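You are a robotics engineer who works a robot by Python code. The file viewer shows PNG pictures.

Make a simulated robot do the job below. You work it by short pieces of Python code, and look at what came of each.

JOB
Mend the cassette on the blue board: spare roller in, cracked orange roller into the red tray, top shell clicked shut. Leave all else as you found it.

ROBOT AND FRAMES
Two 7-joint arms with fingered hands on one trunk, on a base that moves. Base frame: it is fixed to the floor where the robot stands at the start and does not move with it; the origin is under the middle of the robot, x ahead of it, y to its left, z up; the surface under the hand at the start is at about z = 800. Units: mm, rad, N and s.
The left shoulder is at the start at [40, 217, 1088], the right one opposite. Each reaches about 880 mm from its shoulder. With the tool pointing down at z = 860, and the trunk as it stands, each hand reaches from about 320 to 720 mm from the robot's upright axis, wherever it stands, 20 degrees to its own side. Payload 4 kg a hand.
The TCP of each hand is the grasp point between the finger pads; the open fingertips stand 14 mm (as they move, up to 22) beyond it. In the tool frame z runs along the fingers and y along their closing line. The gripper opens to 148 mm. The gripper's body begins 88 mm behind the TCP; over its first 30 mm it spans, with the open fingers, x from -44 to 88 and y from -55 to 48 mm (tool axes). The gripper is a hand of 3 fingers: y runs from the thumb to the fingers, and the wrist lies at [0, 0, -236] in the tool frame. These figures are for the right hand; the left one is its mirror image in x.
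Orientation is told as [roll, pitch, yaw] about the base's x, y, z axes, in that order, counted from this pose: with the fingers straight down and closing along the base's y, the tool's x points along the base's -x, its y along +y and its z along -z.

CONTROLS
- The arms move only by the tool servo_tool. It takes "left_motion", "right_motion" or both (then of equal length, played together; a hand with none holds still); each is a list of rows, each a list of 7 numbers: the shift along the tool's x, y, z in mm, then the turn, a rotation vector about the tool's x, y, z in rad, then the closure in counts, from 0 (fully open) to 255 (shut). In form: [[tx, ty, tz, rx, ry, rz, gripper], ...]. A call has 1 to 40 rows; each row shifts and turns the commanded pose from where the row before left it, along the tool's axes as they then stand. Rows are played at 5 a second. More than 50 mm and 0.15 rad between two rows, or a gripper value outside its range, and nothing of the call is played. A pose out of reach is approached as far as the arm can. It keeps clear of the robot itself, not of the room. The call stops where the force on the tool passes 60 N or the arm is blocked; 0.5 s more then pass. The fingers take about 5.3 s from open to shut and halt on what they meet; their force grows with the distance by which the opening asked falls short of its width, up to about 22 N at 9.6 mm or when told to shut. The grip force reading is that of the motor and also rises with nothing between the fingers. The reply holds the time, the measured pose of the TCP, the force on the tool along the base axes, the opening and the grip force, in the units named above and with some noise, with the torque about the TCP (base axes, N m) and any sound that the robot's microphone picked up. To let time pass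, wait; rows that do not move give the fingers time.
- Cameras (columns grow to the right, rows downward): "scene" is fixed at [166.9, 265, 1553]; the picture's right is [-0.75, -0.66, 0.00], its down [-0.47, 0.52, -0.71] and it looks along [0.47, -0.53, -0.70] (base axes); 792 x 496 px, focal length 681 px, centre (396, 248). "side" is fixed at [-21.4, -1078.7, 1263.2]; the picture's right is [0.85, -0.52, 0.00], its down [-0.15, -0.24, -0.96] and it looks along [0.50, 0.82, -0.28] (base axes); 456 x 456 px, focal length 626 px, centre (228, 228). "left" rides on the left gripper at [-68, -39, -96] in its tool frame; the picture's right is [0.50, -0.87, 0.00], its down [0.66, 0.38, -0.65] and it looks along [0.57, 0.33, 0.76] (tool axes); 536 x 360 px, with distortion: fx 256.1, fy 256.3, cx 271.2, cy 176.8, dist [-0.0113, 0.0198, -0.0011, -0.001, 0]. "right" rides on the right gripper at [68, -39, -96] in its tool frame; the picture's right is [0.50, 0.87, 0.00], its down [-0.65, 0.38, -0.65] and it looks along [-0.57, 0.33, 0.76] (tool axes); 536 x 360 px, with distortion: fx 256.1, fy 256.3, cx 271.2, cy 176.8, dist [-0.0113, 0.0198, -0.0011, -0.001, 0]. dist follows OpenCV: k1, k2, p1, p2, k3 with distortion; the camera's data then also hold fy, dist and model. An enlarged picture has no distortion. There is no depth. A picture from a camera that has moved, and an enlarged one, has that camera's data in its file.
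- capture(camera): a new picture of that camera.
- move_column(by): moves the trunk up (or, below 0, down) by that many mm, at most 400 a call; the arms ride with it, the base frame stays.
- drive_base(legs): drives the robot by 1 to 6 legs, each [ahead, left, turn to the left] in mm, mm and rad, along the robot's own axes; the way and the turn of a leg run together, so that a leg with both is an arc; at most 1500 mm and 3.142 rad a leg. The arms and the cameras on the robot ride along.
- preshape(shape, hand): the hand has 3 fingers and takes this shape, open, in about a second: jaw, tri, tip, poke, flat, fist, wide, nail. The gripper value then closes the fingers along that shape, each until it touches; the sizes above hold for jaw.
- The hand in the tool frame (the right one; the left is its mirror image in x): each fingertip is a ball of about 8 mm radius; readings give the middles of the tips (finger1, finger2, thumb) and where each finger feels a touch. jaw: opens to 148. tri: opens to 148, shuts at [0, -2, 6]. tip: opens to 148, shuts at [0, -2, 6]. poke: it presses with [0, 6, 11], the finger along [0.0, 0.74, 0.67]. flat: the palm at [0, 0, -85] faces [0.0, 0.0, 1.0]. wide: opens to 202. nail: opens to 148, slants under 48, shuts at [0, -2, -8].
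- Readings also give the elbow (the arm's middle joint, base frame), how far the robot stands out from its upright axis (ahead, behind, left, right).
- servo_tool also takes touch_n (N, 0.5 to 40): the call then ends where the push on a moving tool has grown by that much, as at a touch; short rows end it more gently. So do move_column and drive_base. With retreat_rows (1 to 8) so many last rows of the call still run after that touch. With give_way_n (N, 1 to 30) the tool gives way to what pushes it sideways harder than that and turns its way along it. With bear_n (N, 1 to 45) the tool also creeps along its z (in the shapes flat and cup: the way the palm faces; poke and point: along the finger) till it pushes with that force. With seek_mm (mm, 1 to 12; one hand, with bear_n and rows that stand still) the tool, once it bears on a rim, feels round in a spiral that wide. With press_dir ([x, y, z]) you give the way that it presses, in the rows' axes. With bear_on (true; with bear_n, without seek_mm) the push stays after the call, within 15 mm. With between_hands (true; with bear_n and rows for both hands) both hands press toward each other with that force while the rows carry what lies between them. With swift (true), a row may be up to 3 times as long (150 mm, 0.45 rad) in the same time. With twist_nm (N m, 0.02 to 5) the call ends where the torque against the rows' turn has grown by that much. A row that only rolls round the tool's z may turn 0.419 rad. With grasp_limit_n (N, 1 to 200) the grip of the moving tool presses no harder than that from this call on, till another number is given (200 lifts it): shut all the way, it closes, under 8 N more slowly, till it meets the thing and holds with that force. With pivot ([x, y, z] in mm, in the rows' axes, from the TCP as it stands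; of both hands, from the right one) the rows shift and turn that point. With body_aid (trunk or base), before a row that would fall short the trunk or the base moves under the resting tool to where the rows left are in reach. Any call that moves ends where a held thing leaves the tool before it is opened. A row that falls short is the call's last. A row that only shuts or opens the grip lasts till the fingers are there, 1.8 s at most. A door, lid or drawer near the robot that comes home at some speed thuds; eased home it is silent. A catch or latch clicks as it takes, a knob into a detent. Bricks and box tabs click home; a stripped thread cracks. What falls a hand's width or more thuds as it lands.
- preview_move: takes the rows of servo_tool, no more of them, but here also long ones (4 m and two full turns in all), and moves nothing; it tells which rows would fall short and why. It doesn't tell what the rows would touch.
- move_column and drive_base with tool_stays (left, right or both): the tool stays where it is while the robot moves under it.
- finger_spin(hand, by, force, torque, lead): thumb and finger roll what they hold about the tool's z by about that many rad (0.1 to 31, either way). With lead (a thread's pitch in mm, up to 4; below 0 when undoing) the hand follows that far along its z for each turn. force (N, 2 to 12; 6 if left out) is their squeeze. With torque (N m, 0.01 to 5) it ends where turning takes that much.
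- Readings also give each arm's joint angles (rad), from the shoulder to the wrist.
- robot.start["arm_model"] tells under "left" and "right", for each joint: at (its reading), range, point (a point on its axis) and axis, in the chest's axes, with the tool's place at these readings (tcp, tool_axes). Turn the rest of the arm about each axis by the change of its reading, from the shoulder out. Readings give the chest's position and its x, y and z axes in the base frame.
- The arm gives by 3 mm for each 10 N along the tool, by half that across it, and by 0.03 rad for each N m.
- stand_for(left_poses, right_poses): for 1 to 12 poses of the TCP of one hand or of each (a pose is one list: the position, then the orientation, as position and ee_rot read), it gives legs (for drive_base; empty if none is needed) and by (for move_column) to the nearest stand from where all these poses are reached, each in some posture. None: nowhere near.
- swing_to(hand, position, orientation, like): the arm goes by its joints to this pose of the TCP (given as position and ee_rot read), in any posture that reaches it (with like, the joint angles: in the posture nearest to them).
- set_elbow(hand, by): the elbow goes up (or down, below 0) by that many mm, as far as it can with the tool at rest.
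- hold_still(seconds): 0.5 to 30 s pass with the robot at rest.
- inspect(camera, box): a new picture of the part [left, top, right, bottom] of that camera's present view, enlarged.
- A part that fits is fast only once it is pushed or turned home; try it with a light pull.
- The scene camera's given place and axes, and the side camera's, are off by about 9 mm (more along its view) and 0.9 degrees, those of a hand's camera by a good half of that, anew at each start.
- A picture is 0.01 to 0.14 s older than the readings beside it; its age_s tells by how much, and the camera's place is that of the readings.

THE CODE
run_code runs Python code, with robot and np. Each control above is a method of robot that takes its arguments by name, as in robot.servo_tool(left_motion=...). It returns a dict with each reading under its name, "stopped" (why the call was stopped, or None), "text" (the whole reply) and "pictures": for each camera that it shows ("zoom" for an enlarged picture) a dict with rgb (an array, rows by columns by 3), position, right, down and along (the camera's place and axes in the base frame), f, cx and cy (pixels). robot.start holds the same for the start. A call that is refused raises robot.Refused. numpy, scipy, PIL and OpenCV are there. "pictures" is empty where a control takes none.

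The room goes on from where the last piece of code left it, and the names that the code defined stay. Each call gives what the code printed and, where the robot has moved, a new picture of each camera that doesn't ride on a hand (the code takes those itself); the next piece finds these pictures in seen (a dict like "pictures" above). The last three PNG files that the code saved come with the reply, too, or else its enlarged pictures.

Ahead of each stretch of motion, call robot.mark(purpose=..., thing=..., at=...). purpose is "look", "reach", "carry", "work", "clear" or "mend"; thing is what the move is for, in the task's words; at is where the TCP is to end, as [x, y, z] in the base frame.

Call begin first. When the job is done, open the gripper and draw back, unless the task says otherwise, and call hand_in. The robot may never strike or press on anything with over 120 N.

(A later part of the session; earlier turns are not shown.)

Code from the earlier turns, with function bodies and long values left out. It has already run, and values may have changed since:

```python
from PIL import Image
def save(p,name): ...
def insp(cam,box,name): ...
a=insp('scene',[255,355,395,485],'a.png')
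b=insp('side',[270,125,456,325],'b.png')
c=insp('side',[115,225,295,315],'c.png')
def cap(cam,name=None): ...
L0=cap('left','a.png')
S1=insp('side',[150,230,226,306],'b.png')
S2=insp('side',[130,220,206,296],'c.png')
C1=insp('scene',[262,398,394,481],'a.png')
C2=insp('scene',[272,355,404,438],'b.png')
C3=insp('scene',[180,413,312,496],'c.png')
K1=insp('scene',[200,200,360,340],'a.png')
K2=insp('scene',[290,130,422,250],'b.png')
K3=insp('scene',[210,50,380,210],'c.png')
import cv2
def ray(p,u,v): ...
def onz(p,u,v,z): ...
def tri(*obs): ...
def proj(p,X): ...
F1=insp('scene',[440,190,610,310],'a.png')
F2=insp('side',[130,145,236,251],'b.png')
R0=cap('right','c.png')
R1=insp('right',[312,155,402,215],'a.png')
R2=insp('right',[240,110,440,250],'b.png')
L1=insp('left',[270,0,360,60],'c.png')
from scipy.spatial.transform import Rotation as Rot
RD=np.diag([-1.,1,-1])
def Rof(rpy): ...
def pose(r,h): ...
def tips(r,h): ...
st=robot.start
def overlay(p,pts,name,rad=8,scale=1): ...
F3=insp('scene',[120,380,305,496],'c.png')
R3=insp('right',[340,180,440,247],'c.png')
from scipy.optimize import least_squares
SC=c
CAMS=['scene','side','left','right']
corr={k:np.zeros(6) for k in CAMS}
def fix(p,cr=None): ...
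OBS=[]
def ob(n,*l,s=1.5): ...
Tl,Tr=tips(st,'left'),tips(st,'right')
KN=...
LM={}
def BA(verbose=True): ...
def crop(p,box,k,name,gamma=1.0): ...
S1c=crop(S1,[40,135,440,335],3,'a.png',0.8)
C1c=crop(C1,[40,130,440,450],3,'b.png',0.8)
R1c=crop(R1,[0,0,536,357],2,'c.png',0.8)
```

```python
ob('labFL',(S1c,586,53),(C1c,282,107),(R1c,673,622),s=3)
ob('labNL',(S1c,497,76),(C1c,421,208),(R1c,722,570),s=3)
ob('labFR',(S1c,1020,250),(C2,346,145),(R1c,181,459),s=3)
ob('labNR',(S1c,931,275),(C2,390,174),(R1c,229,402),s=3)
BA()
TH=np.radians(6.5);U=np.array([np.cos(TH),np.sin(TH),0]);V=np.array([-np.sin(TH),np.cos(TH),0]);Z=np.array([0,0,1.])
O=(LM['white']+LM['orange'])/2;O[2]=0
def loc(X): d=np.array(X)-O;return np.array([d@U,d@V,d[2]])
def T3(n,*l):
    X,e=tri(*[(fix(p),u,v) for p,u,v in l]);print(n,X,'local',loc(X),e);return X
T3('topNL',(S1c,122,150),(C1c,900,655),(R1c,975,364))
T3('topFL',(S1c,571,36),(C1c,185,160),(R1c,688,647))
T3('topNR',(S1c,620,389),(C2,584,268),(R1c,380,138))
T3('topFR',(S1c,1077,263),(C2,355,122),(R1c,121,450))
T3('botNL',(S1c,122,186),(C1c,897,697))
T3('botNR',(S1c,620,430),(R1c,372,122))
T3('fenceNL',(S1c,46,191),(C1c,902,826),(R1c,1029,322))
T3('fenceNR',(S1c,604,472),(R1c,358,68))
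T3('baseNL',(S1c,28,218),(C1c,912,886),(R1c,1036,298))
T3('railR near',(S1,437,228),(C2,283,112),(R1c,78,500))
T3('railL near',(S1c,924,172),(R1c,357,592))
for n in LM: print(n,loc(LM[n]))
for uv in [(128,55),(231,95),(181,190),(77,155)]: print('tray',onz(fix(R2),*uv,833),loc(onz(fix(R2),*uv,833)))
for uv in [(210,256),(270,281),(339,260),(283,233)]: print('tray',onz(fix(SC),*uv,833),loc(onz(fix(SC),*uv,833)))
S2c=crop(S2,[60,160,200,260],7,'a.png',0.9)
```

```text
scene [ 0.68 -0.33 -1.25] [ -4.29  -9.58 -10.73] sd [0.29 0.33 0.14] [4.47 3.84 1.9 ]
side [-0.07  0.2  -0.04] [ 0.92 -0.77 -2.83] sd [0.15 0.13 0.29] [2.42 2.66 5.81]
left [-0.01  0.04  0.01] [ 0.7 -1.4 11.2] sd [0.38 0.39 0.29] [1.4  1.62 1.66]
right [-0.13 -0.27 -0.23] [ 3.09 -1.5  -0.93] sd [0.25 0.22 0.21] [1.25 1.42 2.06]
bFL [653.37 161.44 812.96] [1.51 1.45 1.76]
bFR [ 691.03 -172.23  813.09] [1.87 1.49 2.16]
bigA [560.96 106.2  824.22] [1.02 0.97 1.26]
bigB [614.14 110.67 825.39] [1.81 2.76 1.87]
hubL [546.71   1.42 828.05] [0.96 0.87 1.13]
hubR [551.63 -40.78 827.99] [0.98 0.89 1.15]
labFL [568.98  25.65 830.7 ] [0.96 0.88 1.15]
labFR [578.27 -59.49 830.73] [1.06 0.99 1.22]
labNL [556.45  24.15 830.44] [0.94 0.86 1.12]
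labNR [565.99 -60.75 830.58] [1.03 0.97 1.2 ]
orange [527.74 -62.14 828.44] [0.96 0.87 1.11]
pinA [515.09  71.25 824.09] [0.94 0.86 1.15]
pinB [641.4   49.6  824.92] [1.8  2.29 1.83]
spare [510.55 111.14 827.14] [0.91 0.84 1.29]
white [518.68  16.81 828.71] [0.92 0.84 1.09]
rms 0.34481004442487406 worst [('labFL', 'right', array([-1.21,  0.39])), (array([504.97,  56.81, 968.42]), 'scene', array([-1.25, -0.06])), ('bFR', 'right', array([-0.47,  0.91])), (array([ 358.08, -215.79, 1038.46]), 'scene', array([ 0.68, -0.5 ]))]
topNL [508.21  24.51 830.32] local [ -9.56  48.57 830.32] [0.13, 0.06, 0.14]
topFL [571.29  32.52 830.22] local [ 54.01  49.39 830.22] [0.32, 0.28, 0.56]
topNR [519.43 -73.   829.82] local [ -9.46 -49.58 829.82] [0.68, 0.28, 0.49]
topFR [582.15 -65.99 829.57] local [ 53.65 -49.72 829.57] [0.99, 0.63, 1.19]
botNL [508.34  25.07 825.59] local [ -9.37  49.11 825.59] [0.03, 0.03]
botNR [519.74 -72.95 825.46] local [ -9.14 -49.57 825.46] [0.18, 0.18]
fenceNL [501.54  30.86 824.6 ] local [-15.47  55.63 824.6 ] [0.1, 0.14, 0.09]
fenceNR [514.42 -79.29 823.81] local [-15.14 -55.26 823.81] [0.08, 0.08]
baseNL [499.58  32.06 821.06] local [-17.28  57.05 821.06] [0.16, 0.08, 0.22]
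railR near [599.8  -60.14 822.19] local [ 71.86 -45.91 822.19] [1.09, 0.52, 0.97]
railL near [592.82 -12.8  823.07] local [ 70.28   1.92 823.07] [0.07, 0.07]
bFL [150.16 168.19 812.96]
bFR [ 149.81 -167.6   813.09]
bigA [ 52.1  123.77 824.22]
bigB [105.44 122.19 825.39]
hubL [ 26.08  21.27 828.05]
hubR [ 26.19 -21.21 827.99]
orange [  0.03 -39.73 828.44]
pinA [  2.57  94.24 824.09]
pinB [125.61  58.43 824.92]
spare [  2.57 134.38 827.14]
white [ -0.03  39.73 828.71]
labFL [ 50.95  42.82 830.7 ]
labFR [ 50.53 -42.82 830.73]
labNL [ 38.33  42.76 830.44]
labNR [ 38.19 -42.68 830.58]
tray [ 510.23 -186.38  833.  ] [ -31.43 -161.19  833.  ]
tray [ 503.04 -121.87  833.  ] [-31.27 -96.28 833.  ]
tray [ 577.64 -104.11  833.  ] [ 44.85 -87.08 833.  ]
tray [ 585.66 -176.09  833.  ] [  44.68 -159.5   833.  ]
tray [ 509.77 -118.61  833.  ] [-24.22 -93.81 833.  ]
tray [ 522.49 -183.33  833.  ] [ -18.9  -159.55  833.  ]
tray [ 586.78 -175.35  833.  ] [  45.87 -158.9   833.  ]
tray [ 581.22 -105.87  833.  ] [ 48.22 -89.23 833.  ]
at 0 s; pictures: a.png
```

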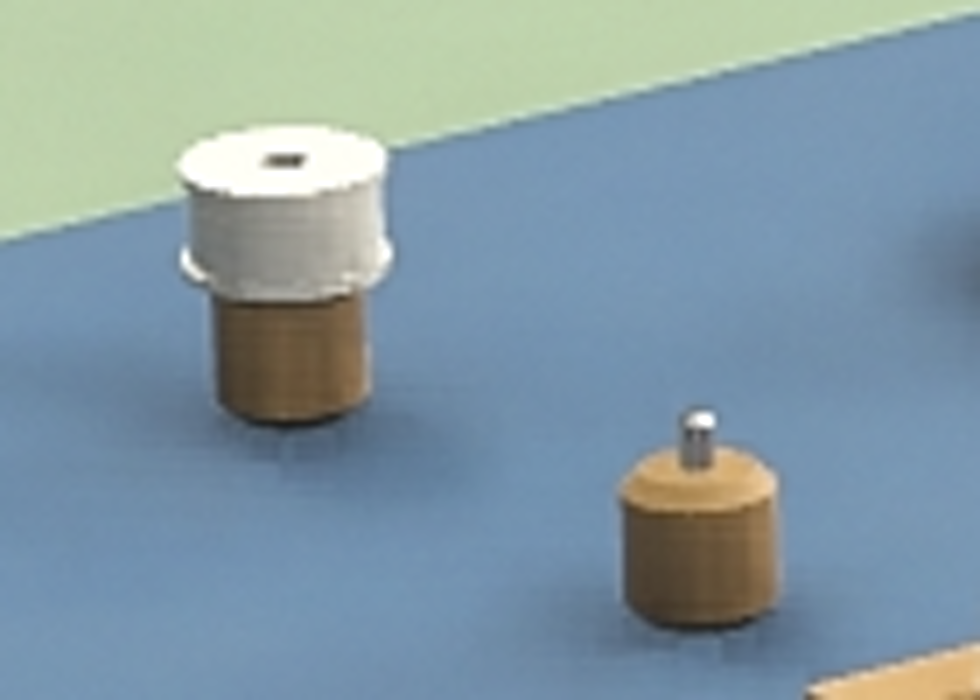

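```python
from scipy.interpolate import CubicSpline
last=robot.start
grip={'left':0,'right':0}
def Ryaw(deg): return Rof([0,0,np.radians(deg)])
def glob(u,v,z): return O+u*U+v*V+z*Z
def ease(n):
    t=np.arange(1,n+1)/n; return (1-np.cos(np.pi*t))/2
def bez(ctrl,s):
    c=np.array(ctrl,float); t=np.linspace(0,1,400)[:,None]
    from math import comb
    n=len(c)-1; B=sum(comb(n,i)*t**i*(1-t)**(n-i)*c[i] for i in range(n+1))
    L=np.r_[0,np.cumsum(np.linalg.norm(np.diff(B,axis=0),axis=1))]
    if L[-1]<1e-9: return np.repeat(c[:1],len(s),0)
    return np.stack([np.interp(s*L[-1],L,B[:,k]) for k in range(3)],1)
def plan(h,P1,R1=None,g=None,n=10,via=(),gs=None):
    P0,R0=pose(last,h); s=ease(n)
    if R1 is None: R1=R0
    if g is None: g=grip[h]
    Ps=bez([P0,*via,P1],s); w=Rot.from_matrix(R0.T@R1).as_rotvec()
    rows=[];Pp,Rp,sp=P0,R0,0
    for i in range(n):
        gi=gs[i] if gs is not None else grip[h]+(g-grip[h])*min(1,(i+1)/max(1,n-1))
        rows.append([*map(float,Rp.T@(Ps[i]-Pp)),*map(float,w*(s[i]-sp)),float(round(gi))])
        Pp=Ps[i];sp=s[i];Rp=R0@Rot.from_rotvec(w*sp).as_matrix()
    return rows
def show(r,hs):
    print('t',r['clock'],'stopped',r['stopped'])
    for h in hs:
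        print(h,{k[len(h)+1:]:v for k,v in r.items() if k.startswith(h) and 'elbow' not in k})
    ex={k:v for k,v in r.items() if k not in robot.start and not k.startswith(('left','right'))}
    if ex: print(ex)
def go(left=None,right=None,**kw):
    global last
    a={}
    if left is not None: a['left_motion']=left
    if right is not None: a['right_motion']=right
    r=robot.servo_tool(**a,**kw); last=r
    hs=[h for h,m in(('left',left),('right',right)) if m is not None]
    for h in hs: grip[h]=a[h+'_motion'][-1][6]
    show(r,hs); return r
def insp(cam,box,name=None):
    r=robot.inspect(camera=cam,box=[int(round(x)) for x in box]); p=r['pictures']['zoom']; p['cam']=cam
    if name: save(p,name)
    return p
def cap(cam,name=None):
    r=robot.capture(camera=cam); p=r['pictures'][cam]; p['cam']=cam; p['r']=r
    if name: save(p,name)
    return p
tgt=glob(22.2,-12.1,875)
rows=plan('left',tgt,Ryaw(6.5),100,n=13,via=[tgt+[0,15,70]])
print(robot.preview_move(left_motion=rows)['text'])
robot.mark(purpose='reach',thing='top shell',at=list(map(float,glob(22.2,-12.1,836))))
r=go(left=rows); print(r['text'])
L2=cap('left'); overlay(fix(L2),tips(last,'left'),'a.png',scale=2)
print(L2['r'].keys())
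```

```text
every row is in reach
left fingertips at the last pose, as now bent (base frame): [[611.0, 18.0, 870.0], [470.0, 2.0, 870.0], [555.0, -112.0, 870.0]]
t 4.1 stopped None
left {'position': [545.4, -32.1, 875.3], 'ee_rot': [0.0, -0.003, 0.109], 'contact_force': [0.1, 0.4, -1.0], 'ft_torque': [0.02, -0.03, -0.01], 'opening': 89.4, 'gripper_force': 0.0, 'shape': 'jaw', 'fingertips': [[-45.0, 25.9, 6.5], [44.5, 26.3, 5.6], [-0.4, -52.1, 5.9]], 'joint angles': [1.677, 0.077, -1.665, 1.257, -2.028, 1.838, -0.871], "joints allow a turn about the tool's z of": [2.094, -4.189]}
clock: 4.1
left_position: [545.4, -32.1, 875.3]
left_ee_rot: [0.0, -0.003, 0.109]
left_contact_force: [0.1, 0.4, -1.0]
left_ft_torque: [0.02, -0.03, -0.01]
left_opening: 89.4
left_gripper_force: 0.0
left_shape: jaw
left_fingertips: [[-45.0, 25.9, 6.5], [44.5, 26.3, 5.6], [-0.4, -52.1, 5.9]]
left_joint angles: [1.677, 0.077, -1.665, 1.257, -2.028, 1.838, -0.871]
left_elbow: [403.4, 213.9, 1124.7]
right_position: [430.0, -257.3, 1044.2]
right_ee_rot: [0.001, 0.003, 0.0]
right_contact_force: [0.3, 0.2, -0.3]
right_ft_torque: [0.01, -0.02, -0.03]
right_opening: 148.0
right_gripper_force: 0.0
right_shape: jaw
right_fingertips: [[72.2, 41.1, 5.8], [-71.4, 41.5, 6.1], [0.3, -82.3, 6.0]]
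right_joint angles: [1.925, 0.862, -1.405, 1.883, -2.142, 2.44, 1.735]
right_elbow: [281.9, -478.2, 1183.4]
left joints allow a turn about the tool's z of: [2.094, -4.189]
trunk travel left (down, up): [-258.0, 248.0]
robot x, y, heading: [-3.1, -1.9, 0.003]
stands out: [644.0, 276.0, 281.0, 547.0]
chest position: [5.9, -0.9, 1087.0]
chest axes: [[1.0, 0.0, -0.0048], [0.0, 1.0, 0.0014], [0.0048, -0.0014, 1.0]]
dict_keys(['stopped', 'text', 'taken', 'pictures'])
at 4 s; pictures: scene, side, a.png
```

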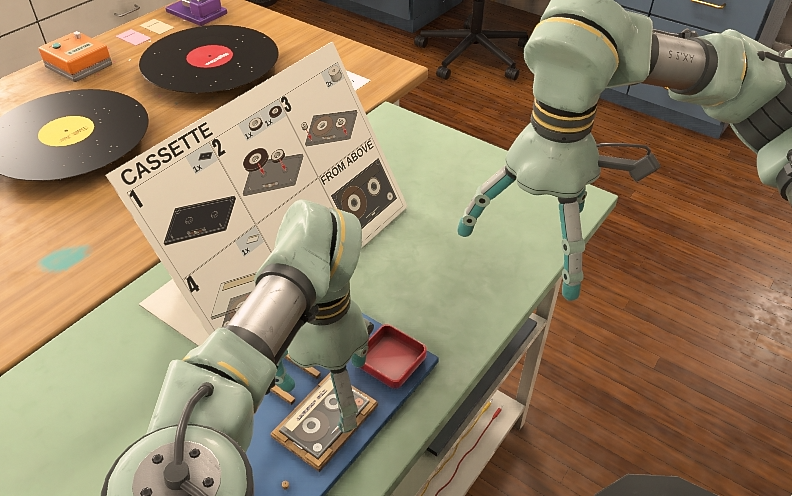

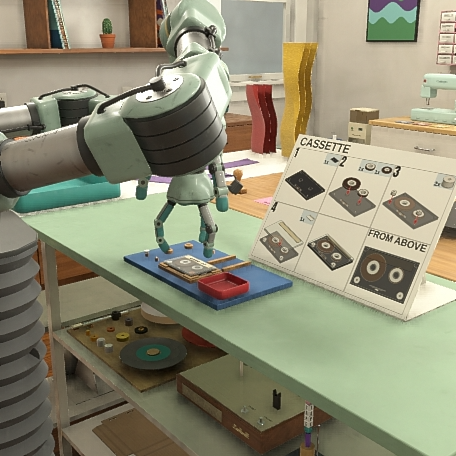

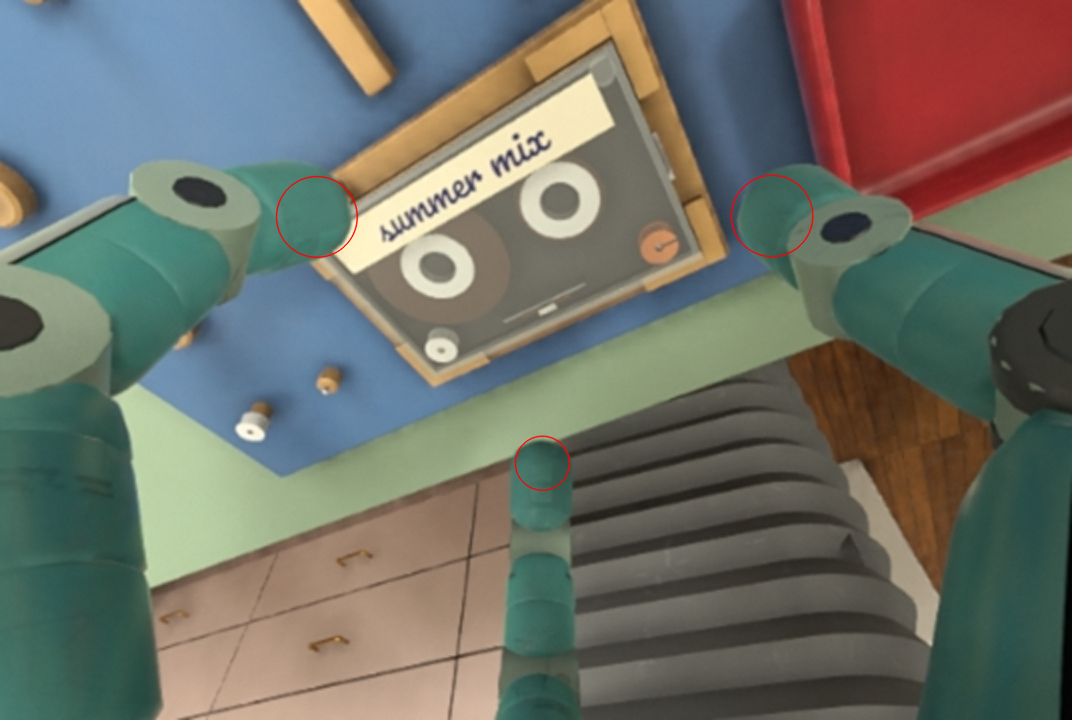

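```python
L3=insp('left',[160,20,400,195]); L3c=crop(L3,[0,0,536,357],2,'a.png')
for n in ['white','orange','hubL','hubR','labNL','labFR','labNR']: print(n,proj(fix(L3c),LM[n]))
L4=insp('left',[105,170,195,230],'b.png')
for n in ['spare','pinA']: print(n,proj(fix(L4),LM[n]))
S3=insp('side',[145,210,221,286]); overlay(fix(S3),tips(last,'left'),'c.png',scale=2)
print(L2['r']['text'])
```

```text
white [300.84 639.38]
orange [740.16 427.64]
hubL [293.5  475.62]
hubR [540.72 339.91]
labNL [125.12 485.7 ]
labFR [603.68  87.84]
labNR [648.06 184.59]
spare [136.13 283.85]
pinA [356.3  163.42]
taken
at 4 s; pictures: a.png, b.png, c.png
```

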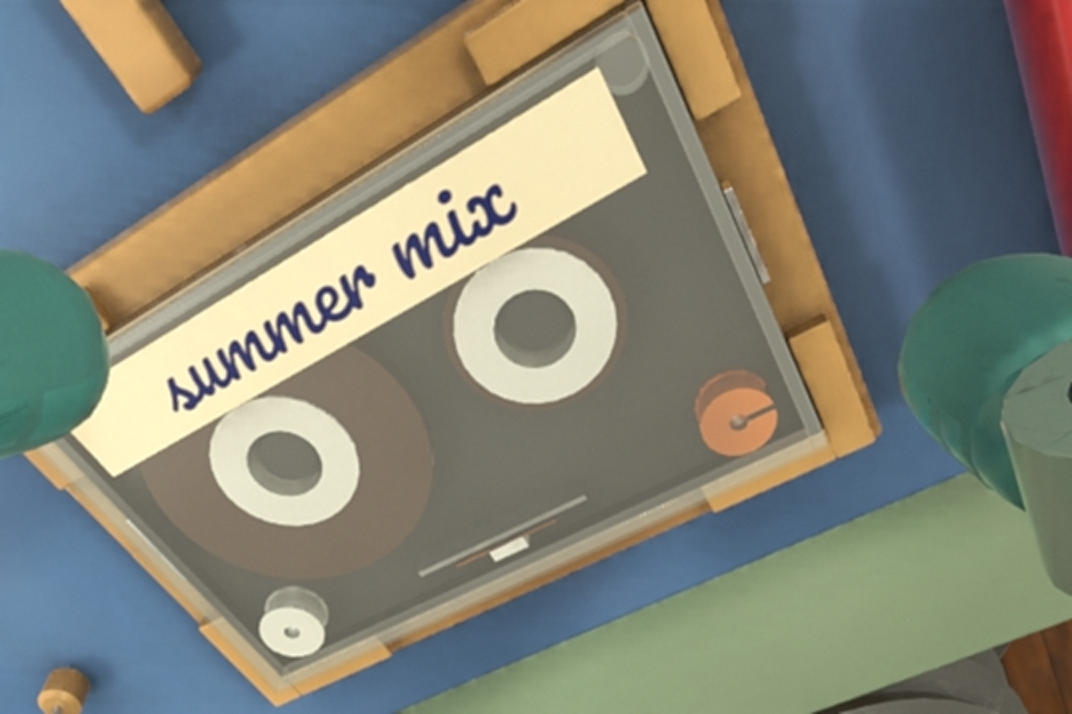

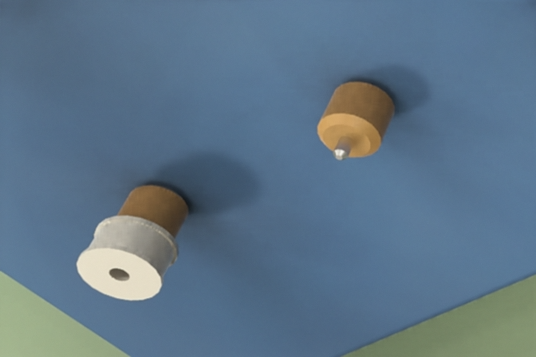

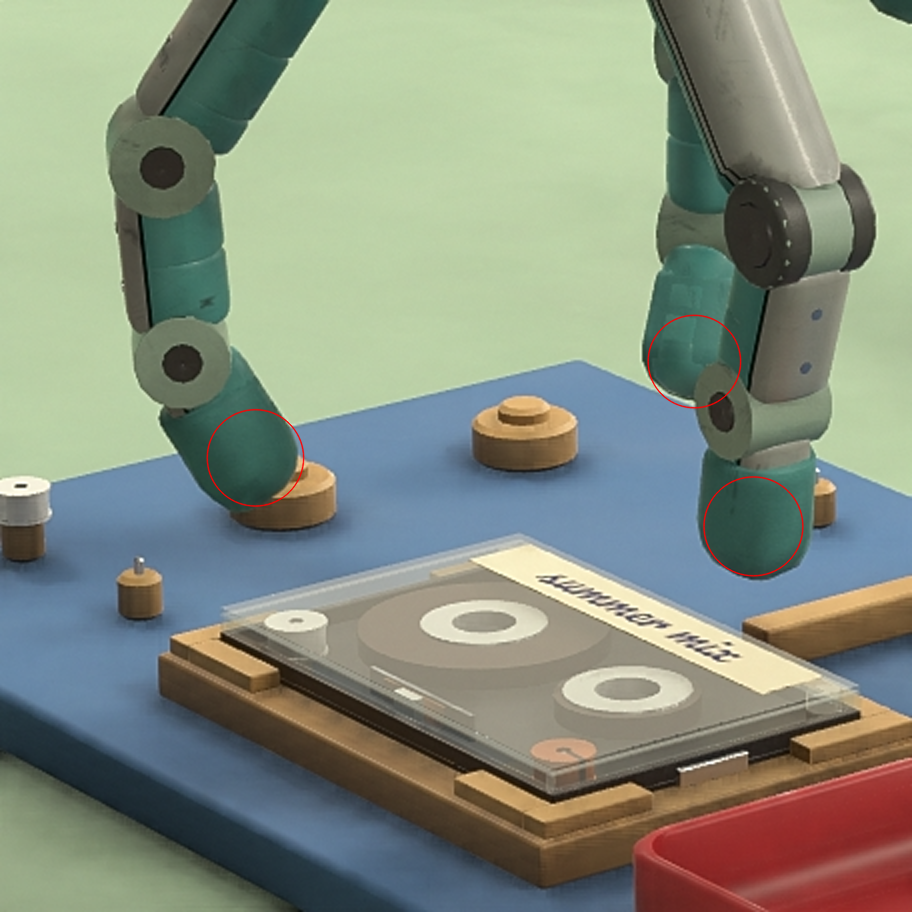

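```python
NU={}
def pid(p): return (p['cam'],)+tuple(np.round(p['position'],2)) if p['cam'] in('left','right') else None
def fix(p,cr=None,nu=None):
    c=(cr or corr)[p['cam']].copy()
    nu=NU if nu is None else nu
    k=pid(p)
    if k in nu:
        w=nu[k][:3]; c[:3]+=w; c[3:]+=nu[k][3:]+np.cross(w,[0,0,-120.])
    M=np.array([p['right'],p['down'],p['along']],float).T
    U_,_,Vt=np.linalg.svd(M);M=U_@Vt
    q=dict(p);q['position']=np.array(p['position'])+M@c[3:]
    q['right'],q['down'],q['along']=(M@Rot.from_rotvec(c[:3]).as_matrix()).T
    return q
def BA(verbose=True,only=None):
    names=sorted({o[0] for o in OBS})
    for n in names:
        if n not in LM: LM[n]=tri(*[(fix(o[1]),o[2],o[3]) for o in OBS if o[0]==n])[0]
    pics={id(o[1]):o[1] for o in OBS+KN}
    ids=sorted({pid(p) for p in pics.values()}-{None})
    n0=24+3*len(names)
    x0=np.concatenate([corr[k] for k in CAMS]+[LM[n] for n in names]+[NU.get(k,np.zeros(6)) for k in ids])
    def res(x):
        cr={k:x[6*i:6*i+6] for i,k in enumerate(CAMS)}
        P={n:x[24+3*i:27+3*i] for i,n in enumerate(names)}
        nu={k:x[n0+6*i:n0+6*i+6] for i,k in enumerate(ids)}
        fx={i:fix(p,cr,nu) for i,p in pics.items()}
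        r=[(proj(fx[id(p)],P[n])-[u,v])/s for n,p,u,v,s in OBS]
        r+=[(proj(fx[id(p)] if pid(p) is None else fix(p,cr,{}),X)-[u,v])/s for X,p,u,v,s in KN]
        for k in CAMS:
            sc=1 if k in('scene','side') else 0.6
            r.append(cr[k]/(sc*np.array([.012,.012,.012,7,7,12])))
        for k in ids: r.append(nu[k]/np.array([.0015]*3+[.35]*3))
        return np.concatenate(r)
    so=least_squares(res,x0,x_scale=np.concatenate([[.01,.01,.01,5,5,5]*4,[5]*3*len(names),[.01,.01,.01,5,5,5]*len(ids)]),max_nfev=8)
    x=so.x; sd=np.sqrt(np.diag(np.linalg.inv(so.jac.T@so.jac)))
    for i,k in enumerate(CAMS):
        corr[k]=x[6*i:6*i+6]
        if verbose: print(k,np.degrees(corr[k][:3]),corr[k][3:],'sd',np.degrees(sd[6*i:6*i+3]),sd[6*i+3:6*i+6])
    for i,n in enumerate(names):
        LM[n]=x[24+3*i:27+3*i]
        if verbose and (only is None or n in only): print(n,LM[n],sd[24+3*i:27+3*i])
    for i,k in enumerate(ids):
        NU[k]=x[n0+6*i:n0+6*i+6]
        if verbose: print(k[0],np.array(k[1:]),NU[k][:3]*1000,NU[k][3:])
    rr=so.fun[:2*(len(OBS)+len(KN))].reshape(-1,2)
    print('rms',np.sqrt((rr**2).mean()),'worst',[((OBS+KN)[i][0],(OBS+KN)[i][1]['cam'],rr[i]) for i in np.argsort(-np.linalg.norm(rr,axis=1))[:4]])
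for n,u,v in [('white',292,632),('orange',738.5,422),('hubL',285,463),('hubR',535,328),('labNL',113,477),('labFR',597,67),('labNR',647,174)]: ob(n,(L3c,u,v),s=1.5)
ob('spare',(L4,119.5,274.5));ob('pinA',(L4,340,155))
Tl=tips(last,'left')
KN+=[(Tl[1],S3,124,230,2),(Tl[2],S3,378,263,2),(Tl[0],S3,344,177,3),(Tl[1],L2,271,233,1.5),(Tl[0],L2,156,107,3),(Tl[2],L2,388,107,3)]
import time;t=time.time();BA();print(time.time()-t)
```

```text
scene [ 0.62 -0.61 -1.16] [ -0.74 -10.55 -11.69] sd [0.22 0.25 0.12] [3.56 3.05 1.74]
side [-0.08  0.24 -0.08] [ 0.44 -1.02 -3.81] sd [0.12 0.11 0.21] [2.22 2.41 4.05]
left [ 0.23  0.11 -0.4 ] [ 0.5  -0.85 12.91] sd [0.25 0.25 0.14] [0.8  0.79 0.58]
right [-0.2  -0.26 -0.25] [ 3.15 -1.53 -0.49] sd [0.23 0.2  0.2 ] [1.22 1.4  1.91]
bFL [654.71 162.8  812.39] [1.07 1.1  1.19]
bFR [ 692.55 -171.4   812.47] [1.36 1.13 1.56]
bigA [561.88 107.18 823.71] [0.57 0.66 0.67]
bigB [615.37 112.01 824.74] [1.6  2.62 1.54]
hubL [547.78   2.12 827.31] [0.46 0.53 0.52]
hubR [552.63 -40.04 827.4 ] [0.47 0.52 0.55]
labFL [569.91  26.47 830.24] [0.49 0.56 0.55]
labFR [579.62 -58.58 830.01] [0.48 0.54 0.59]
labNL [557.24  25.04 830.15] [0.44 0.53 0.49]
labNR [566.61 -60.19 830.35] [0.48 0.53 0.56]
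orange [528.45 -61.53 828.11] [0.48 0.52 0.54]
pinA [515.82  72.11 823.62] [0.47 0.58 0.51]
pinB [642.63  50.73 824.35] [1.52 2.13 1.41]
spare [511.06 111.86 826.5 ] [0.52 0.6  0.61]
white [519.54  17.55 828.11] [0.46 0.53 0.5 ]
left [ 572.1  101.1 1069.7] [ 0.63  0.06 -0.1 ] [-0.01 -0.2  -0.14]
left [616.7 -62.8 972.9] [-0.46  0.1  -0.34] [0.09 0.3  0.16]
right [ 362.4 -296.4 1141.7] [-0.19 -0.31 -0.13] [-0.03 -0.   -0.  ]
rms 0.44354225419118404 worst [(array([575.95, 179.78, 968.4 ]), 'scene', array([ 1.48, -0.08])), (array([551.48, -83.85, 869.4 ]), 'side', array([-1.45, -0.17])), (array([498.32, -10.8 , 869.57]), 'side', array([ 1.13, -0.88])), ('labFL', 'right', array([-1.23,  0.4 ]))]
0.8546092510223389
at 4 s; pictures: none, as the robot has not moved
```

```python
O=(LM['white']+LM['orange'])/2;O[2]=0
d=LM['white']-LM['orange'];print(np.degrees(np.arctan2(-d[0],d[1])))
tgt=glob(22.2,-12.1,835.5);print(tgt)
r=go(left=plan('left',tgt,Ryaw(6.5),106,n=10),touch_n=4)
print([loc(t) for t in tips(last,'left')])
L5=cap('left'); overlay(fix(L5),tips(last,'left'),'a.png',scale=2)
S4=insp('side',[150,225,226,301]); overlay(fix(S4),tips(last,'left'),'b.png',scale=2)
R4=insp('right',[312,155,402,215]); overlay(fix(R4),tips(last,'left'),'c.png',scale=2)
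```

```text
6.426813837057783
[547.43 -31.5  835.5 ]
t 6.7 stopped None
left {'position': [548.1, -28.2, 835.9], 'ee_rot': [0.003, -0.001, 0.117], 'contact_force': [-0.5, -0.4, -0.4], 'ft_torque': [-0.01, -0.03, 0.02], 'opening': 85.6, 'gripper_force': 0.0, 'shape': 'jaw', 'fingertips': [[-44.1, 26.0, 5.7], [44.0, 25.1, 6.2], [0.1, -50.8, 6.1]], 'joint angles': [1.595, 0.077, -1.663, 1.248, -2.086, 1.799, -0.848], "joints allow a turn about the tool's z of": [2.094, -4.189]}
[array([ 67.26,  17.27, 830.32]), array([-20.84,  16.06, 829.73]), array([ 23.33, -59.68, 829.65])]
at 7 s; pictures: scene, side, a.png, b.png, c.png
```

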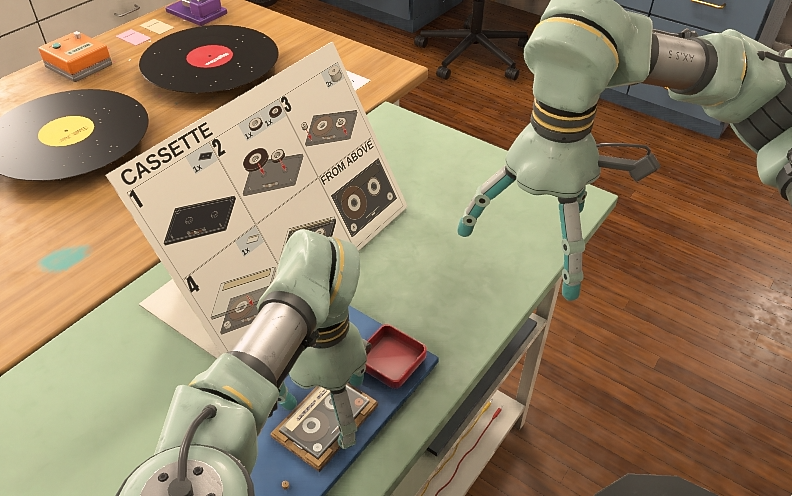

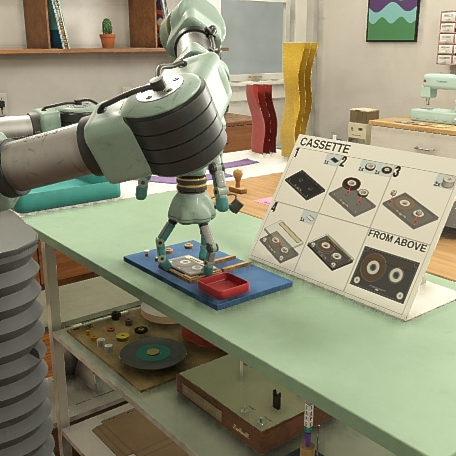

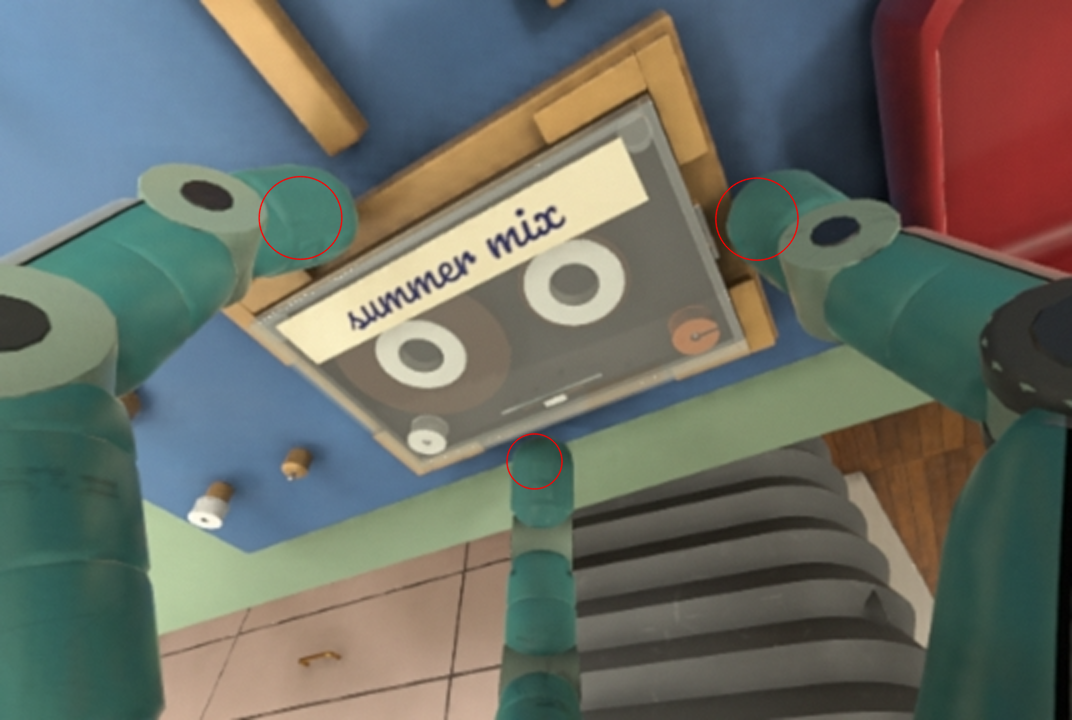

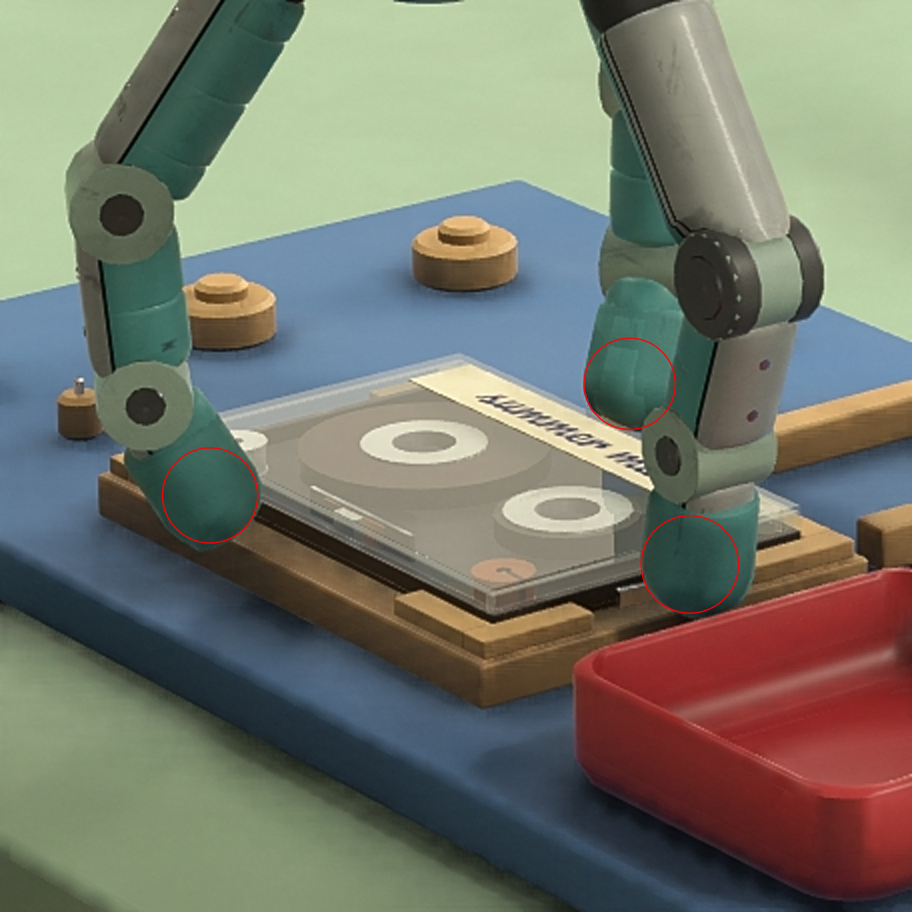

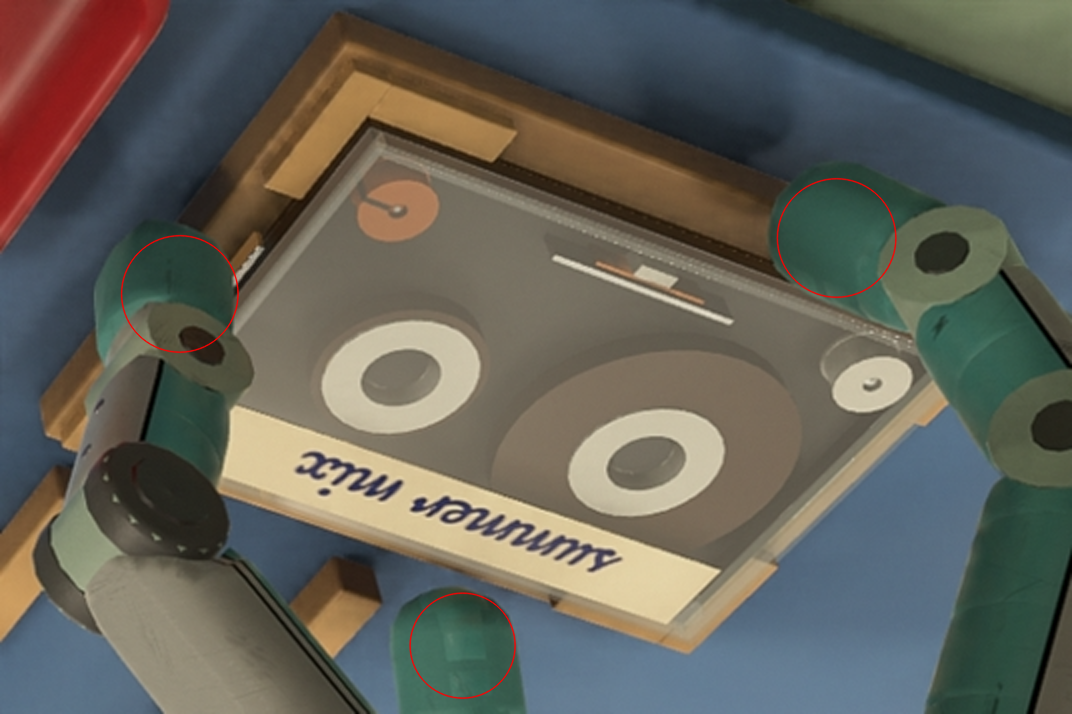

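```python
def camM(p): return np.array([p['right'],p['down'],p['along']],float).T
# nominal mount
def mount(h):
    s=1 if h=='right' else -1
    c30,s30=np.cos(np.pi/6),.5; sa,ca=0.6540,0.7565
    right=np.array([.5,s*c30,0]);al=np.array([-s*c30*sa,s30*sa,ca]);dn=np.cross(al,right)
    return np.array([s*67.8,-39.15,-96.]),np.array([right,dn,al]).T
def tcp_from(p,usenu=False):
    t,M=mount(p['cam'])
    q=fix(p,{p['cam']:np.zeros(6)},NU if usenu else {})
    R=camM(q)@M.T; return q['position']-R@t,R
def rpy(R): return Rot.from_matrix(R@RD.T).as_euler('xyz')
for p in (L0,L2,L3,L5,R0,R4):
    P,R=tcp_from(p);print(p['cam'],P,rpy(R)*1000)
L6=insp('left',[130,45,400,245]); L6c=crop(L6,[0,0,536,357],2,'a.png')
print(tcp_from(L6)[0])
for n in ['white','orange','hubL','hubR','labNL','labFL','labFR','labNR','pinA']: print(n,proj(fix(L6c),LM[n]))
print(last['text'])
```

```text
left [504.29 140.24 973.7 ] [-0.43  0.28 -0.4 ]
left [545.47 -31.08 876.64] [ -0.07  -3.74 106.97]
left [545.47 -31.08 876.64] [ -0.07  -3.74 106.97]
left [546.88 -29.66 836.9 ] [ -0.68   0.42 116.46]
right [ 430.05 -257.15 1045.63] [ 1.71  1.98 -0.96]
right [ 429.75 -257.47 1045.7 ] [ 2.6   3.01 -1.1 ]
[546.88 -29.66 836.9 ]
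white [347.93 627.27]
orange [829.65 436.42]
hubL [337.47 472.06]
hubR [611.77 343.71]
labNL [150.87 486.71]
labFL [ 76.29 421.95]
labFR [692.82  79.03]
labNR [745.02 192.02]
pinA [103.49 695.68]
clock: 6.7
left_position: [548.1, -28.2, 835.9]
left_ee_rot: [0.003, -0.001, 0.117]
left_contact_force: [-0.5, -0.4, -0.4]
left_ft_torque: [-0.01, -0.03, 0.02]
left_opening: 85.6
left_gripper_force: 0.0
left_shape: jaw
left_fingertips: [[-44.1, 26.0, 5.7], [44.0, 25.1, 6.2], [0.1, -50.8, 6.1]]
left_joint angles: [1.595, 0.077, -1.663, 1.248, -2.086, 1.799, -0.848]
left_elbow: [405.3, 215.2, 1093.3]
right_position: [430.0, -257.3, 1044.1]
right_ee_rot: [0.001, 0.003, 0.0]
right_contact_force: [-0.1, -0.7, -0.3]
right_ft_torque: [0.01, -0.01, -0.02]
right_opening: 148.0
right_gripper_force: 0.1
right_shape: jaw
right_fingertips: [[72.2, 41.1, 5.8], [-71.4, 41.5, 6.1], [0.3, -82.3, 6.0]]
right_joint angles: [1.923, 0.862, -1.405, 1.885, -2.142, 2.44, 1.737]
right_elbow: [281.9, -478.2, 1183.4]
left joints allow a turn about the tool's z of: [2.094, -4.189]
trunk travel left (down, up): [-258.0, 248.0]
robot x, y, heading: [-3.1, -1.9, 0.003]
stands out: [646.0, 276.0, 281.0, 547.0]
chest position: [5.9, -1.0, 1087.5]
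chest axes: [[1.0, 0.0, -0.0048], [0.0, 1.0, 0.0014], [0.0048, -0.0014, 1.0]]
at 7 s; pictures: a.png
```

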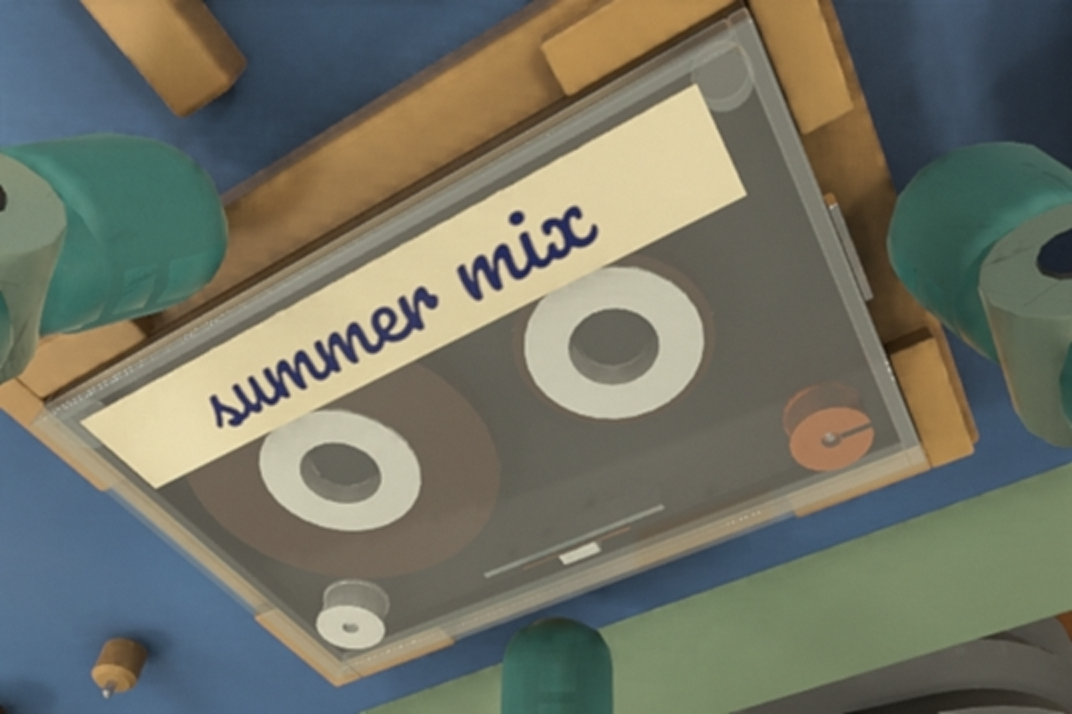

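```python
for n,u,v in [('white',350.5,628),('orange',831,440),('hubL',340,472),('hubR',614,347),('labNL',157,489),('labFL',80,423),('labFR',696,84),('labNR',747,194),('pinA',108,693)]: ob(n,(L6c,u,v),s=1.5)
KN[:]=[(X,p,u,v,s*2) for X,p,u,v,s in KN]
BA()
P,R=tcp_from(L6,True);print(P,loc(P),rpy(R))
tl=[P+R@np.array(t) for t in last['left_fingertips']];print([loc(t) for t in tl])
overlay(fix(L5),tl,'a.png',scale=2);overlay(fix(S4),tl,'b.png',scale=2);_=overlay(fix(R4),tl,'c.png',scale=2)
```

```text
scene [ 0.73 -0.54 -1.15] [ -1.67  -8.97 -12.77] sd [0.28 0.28 0.19] [4.25 4.07 2.56]
side [-0.07  0.23 -0.04] [ 0.87 -0.82 -6.74] sd [0.17 0.16 0.27] [3.25 3.61 5.35]
left [ 0.04  0.09 -0.42] [ 0.46 -1.41 12.48] sd [0.25 0.25 0.13] [1.01 0.92 0.77]
right [-0.16 -0.25 -0.22] [ 2.63 -1.37 -1.39] sd [0.25 0.23 0.22] [1.56 1.76 2.25]
bFL [654.77 162.86 812.39] [1.32 1.36 1.46]
bFR [ 692.8  -171.91  812.31] [1.53 1.35 1.79]
bigA [561.87 107.33 823.68] [0.85 0.96 0.95]
bigB [615.45 112.11 824.71] [1.76 2.79 1.76]
hubL [547.85   2.18 827.11] [0.72 0.8  0.78]
hubR [552.64 -40.07 827.33] [0.72 0.78 0.8 ]
labFL [570.03  26.57 830.13] [0.73 0.82 0.79]
labFR [579.68 -58.69 829.88] [0.73 0.79 0.85]
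labNL [557.19  25.04 830.09] [0.72 0.81 0.78]
labNR [566.74 -60.28 830.12] [0.73 0.78 0.83]
orange [528.39 -61.58 828.09] [0.72 0.77 0.79]
pinA [515.77  72.28 823.47] [0.76 0.88 0.78]
pinB [642.81  50.77 824.24] [1.69 2.29 1.65]
spare [511.03 112.06 826.58] [0.8  0.89 0.86]
white [519.48  17.65 828.08] [0.73 0.81 0.76]
left [ 572.1  101.1 1069.7] [ 0.58  0.08 -0.09] [ 0.   -0.18 -0.13]
left [616.7 -62.8 972.9] [-0.18  0.5   0.2 ] [0.22 0.31 0.36]
left [618.8 -60.6 932.9] [-0.4  -0.51 -0.46] [-0.21 -0.12 -0.21]
right [ 362.4 -296.4 1141.7] [-0.16 -0.26 -0.14] [-0.01  0.   -0.01]
rms 0.3922234620239747 worst [('labFL', 'right', array([-1.27,  0.46])), ('hubL', 'side', array([1.2 , 0.63])), ('labFR', 'side', array([1.01, 0.5 ])), ('bFR', 'right', array([-0.43,  0.98]))]
[547.17 -29.56 836.98] [ 22.16 -10.15 836.98] [0.   0.   0.12]
[array([ 66.18,  15.99, 831.27]), array([-21.92,  14.82, 830.81]), array([ 22.21, -60.95, 830.88])]
at 7 s; pictures: a.png, b.png, c.png
```

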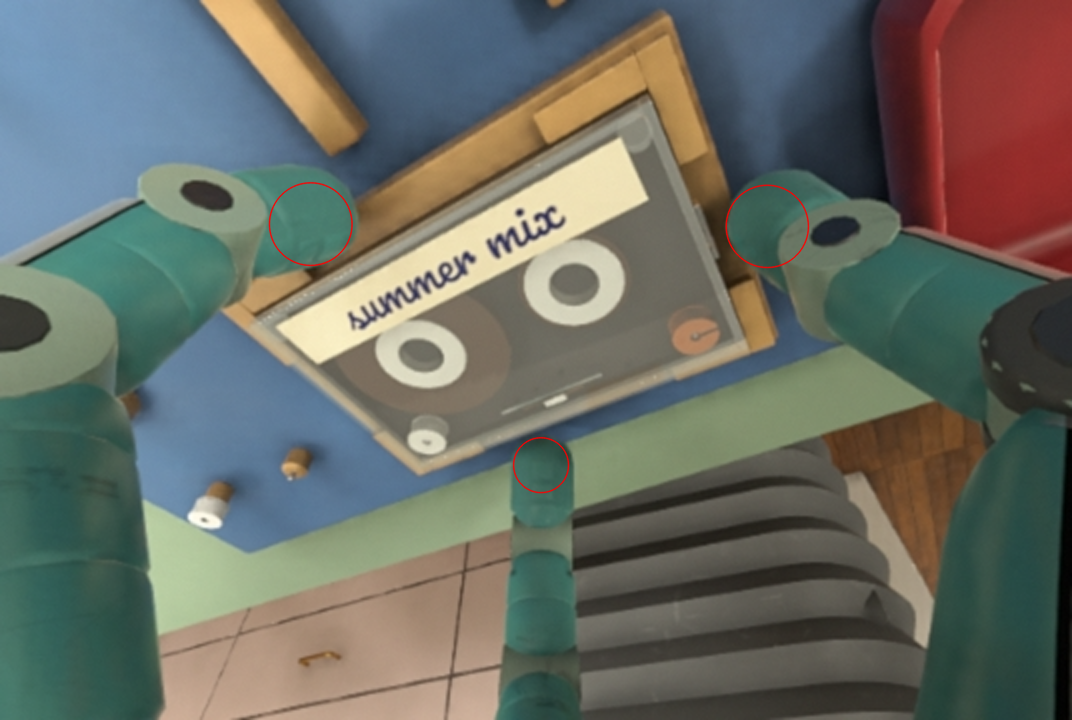

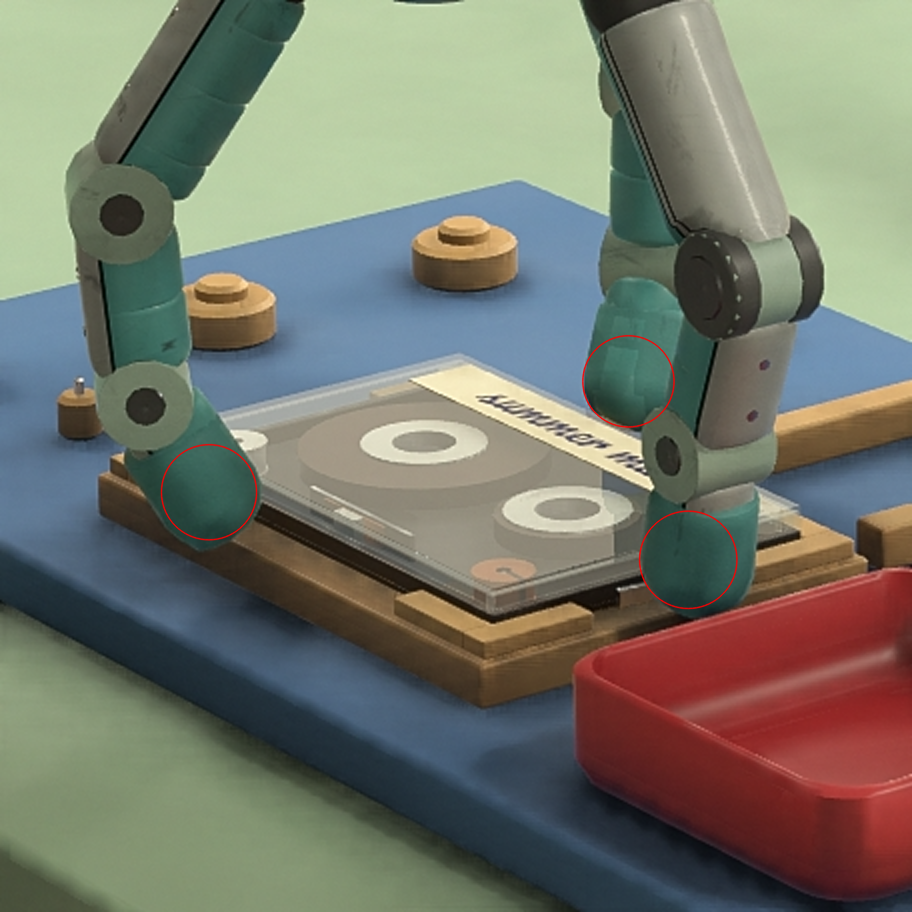

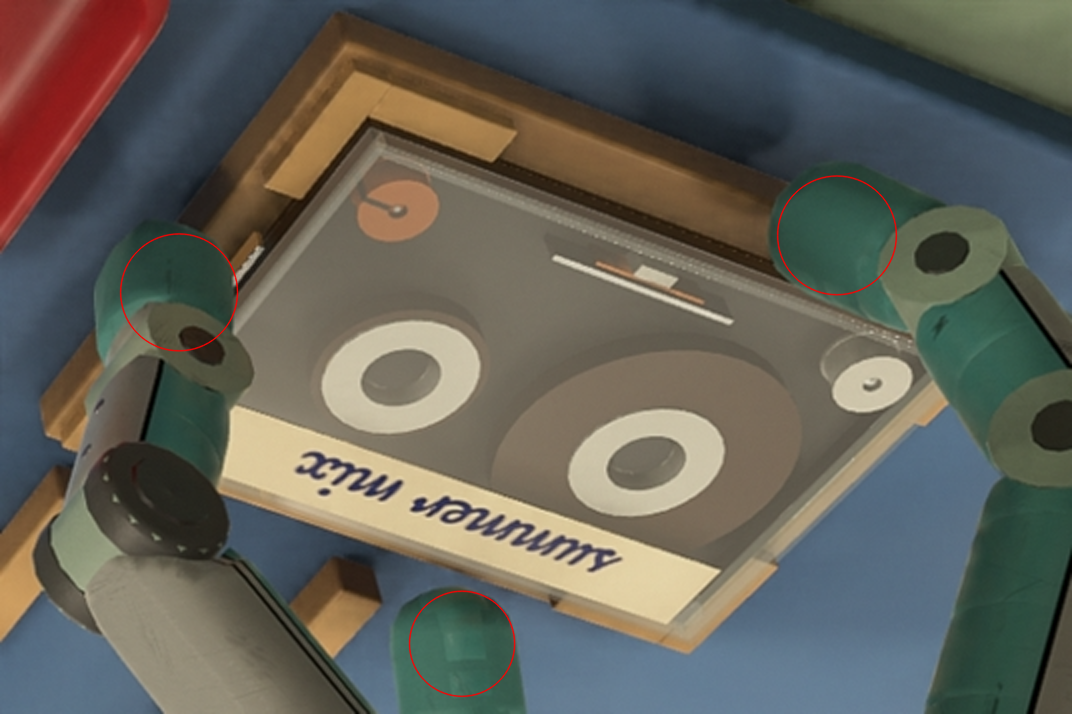

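```python
rows=[[0,-1.2,0.2,0,0,0,112],[0,-0.8,0.2,0,0,0,120],[0,0,0,0,0,0,255],[0,0,0,0,0,0,255],[0,0,0,0,0,0,255]]
r=go(left=rows,grasp_limit_n=6)
print(r['text'])
L7=insp('left',[130,45,400,245]); L7c=crop(L7,[0,0,536,357],2,'a.png')
print(tcp_from(L7)[0],rpy(tcp_from(L7)[1])*1000)
S5=insp('side',[150,225,226,301]); S5c=crop(S5,[40,160,440,360],3,'b.png')
```

```text
t 8.6 stopped None
left {'position': [545.8, -32.3, 837.2], 'ee_rot': [0.001, -0.002, 0.114], 'contact_force': [0.3, -1.7, 3.0], 'mean force': [0.65, -1.72, 1.61], 'ft_torque': [0.02, -0.01, 0.02], 'opening': 68.4, 'gripper_force': 5.6, 'shape': 'jaw', 'fingertips': [[-37.6, 20.7, 6.1], [37.4, 19.6, 6.3], [-0.1, -41.4, 5.8]], 'touch': [[-32.4, 21.4, 7.9], [32.7, 19.8, 8.2], [-0.7, -36.0, 7.7]], 'joint angles': [1.597, 0.072, -1.662, 1.244, -2.086, 1.801, -0.848], "joints allow a turn about the tool's z of": [2.094, -4.189]}
clock: 8.6
left_position: [545.8, -32.3, 837.2]
left_ee_rot: [0.001, -0.002, 0.114]
left_contact_force: [0.3, -1.7, 3.0]
left_mean force: [0.65, -1.72, 1.61]
left_ft_torque: [0.02, -0.01, 0.02]
left_opening: 68.4
left_gripper_force: 5.6
left_shape: jaw
left_fingertips: [[-37.6, 20.7, 6.1], [37.4, 19.6, 6.3], [-0.1, -41.4, 5.8]]
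left_touch: [[-32.4, 21.4, 7.9], [32.7, 19.8, 8.2], [-0.7, -36.0, 7.7]]
left_joint angles: [1.597, 0.072, -1.662, 1.244, -2.086, 1.801, -0.848]
left_elbow: [407.8, 211.4, 1095.8]
right_position: [430.3, -258.0, 1044.0]
right_ee_rot: [0.001, 0.003, 0.0]
right_contact_force: [1.0, 0.4, -0.9]
right_mean force: [-0.05, -0.21, -0.42]
right_ft_torque: [-0.02, 0.01, -0.01]
right_opening: 148.0
right_gripper_force: 0.0
right_shape: jaw
right_fingertips: [[72.2, 41.1, 5.8], [-71.4, 41.5, 6.1], [0.3, -82.3, 6.0]]
right_joint angles: [1.923, 0.862, -1.405, 1.885, -2.142, 2.44, 1.737]
right_elbow: [281.9, -478.2, 1183.4]
left joints allow a turn about the tool's z of: [2.094, -4.189]
trunk travel left (down, up): [-258.0, 248.0]
robot x, y, heading: [-3.1, -1.9, 0.003]
stands out: [646.0, 276.0, 280.0, 547.0]
chest position: [5.8, -1.2, 1087.5]
chest axes: [[1.0, -0.0001, -0.0046], [0.0001, 1.0, 0.0017], [0.0046, -0.0017, 1.0]]
[546.46 -30.84 836.94] [  1.35  -0.12 114.69]
at 9 s; pictures: scene, side, a.png, b.png
```

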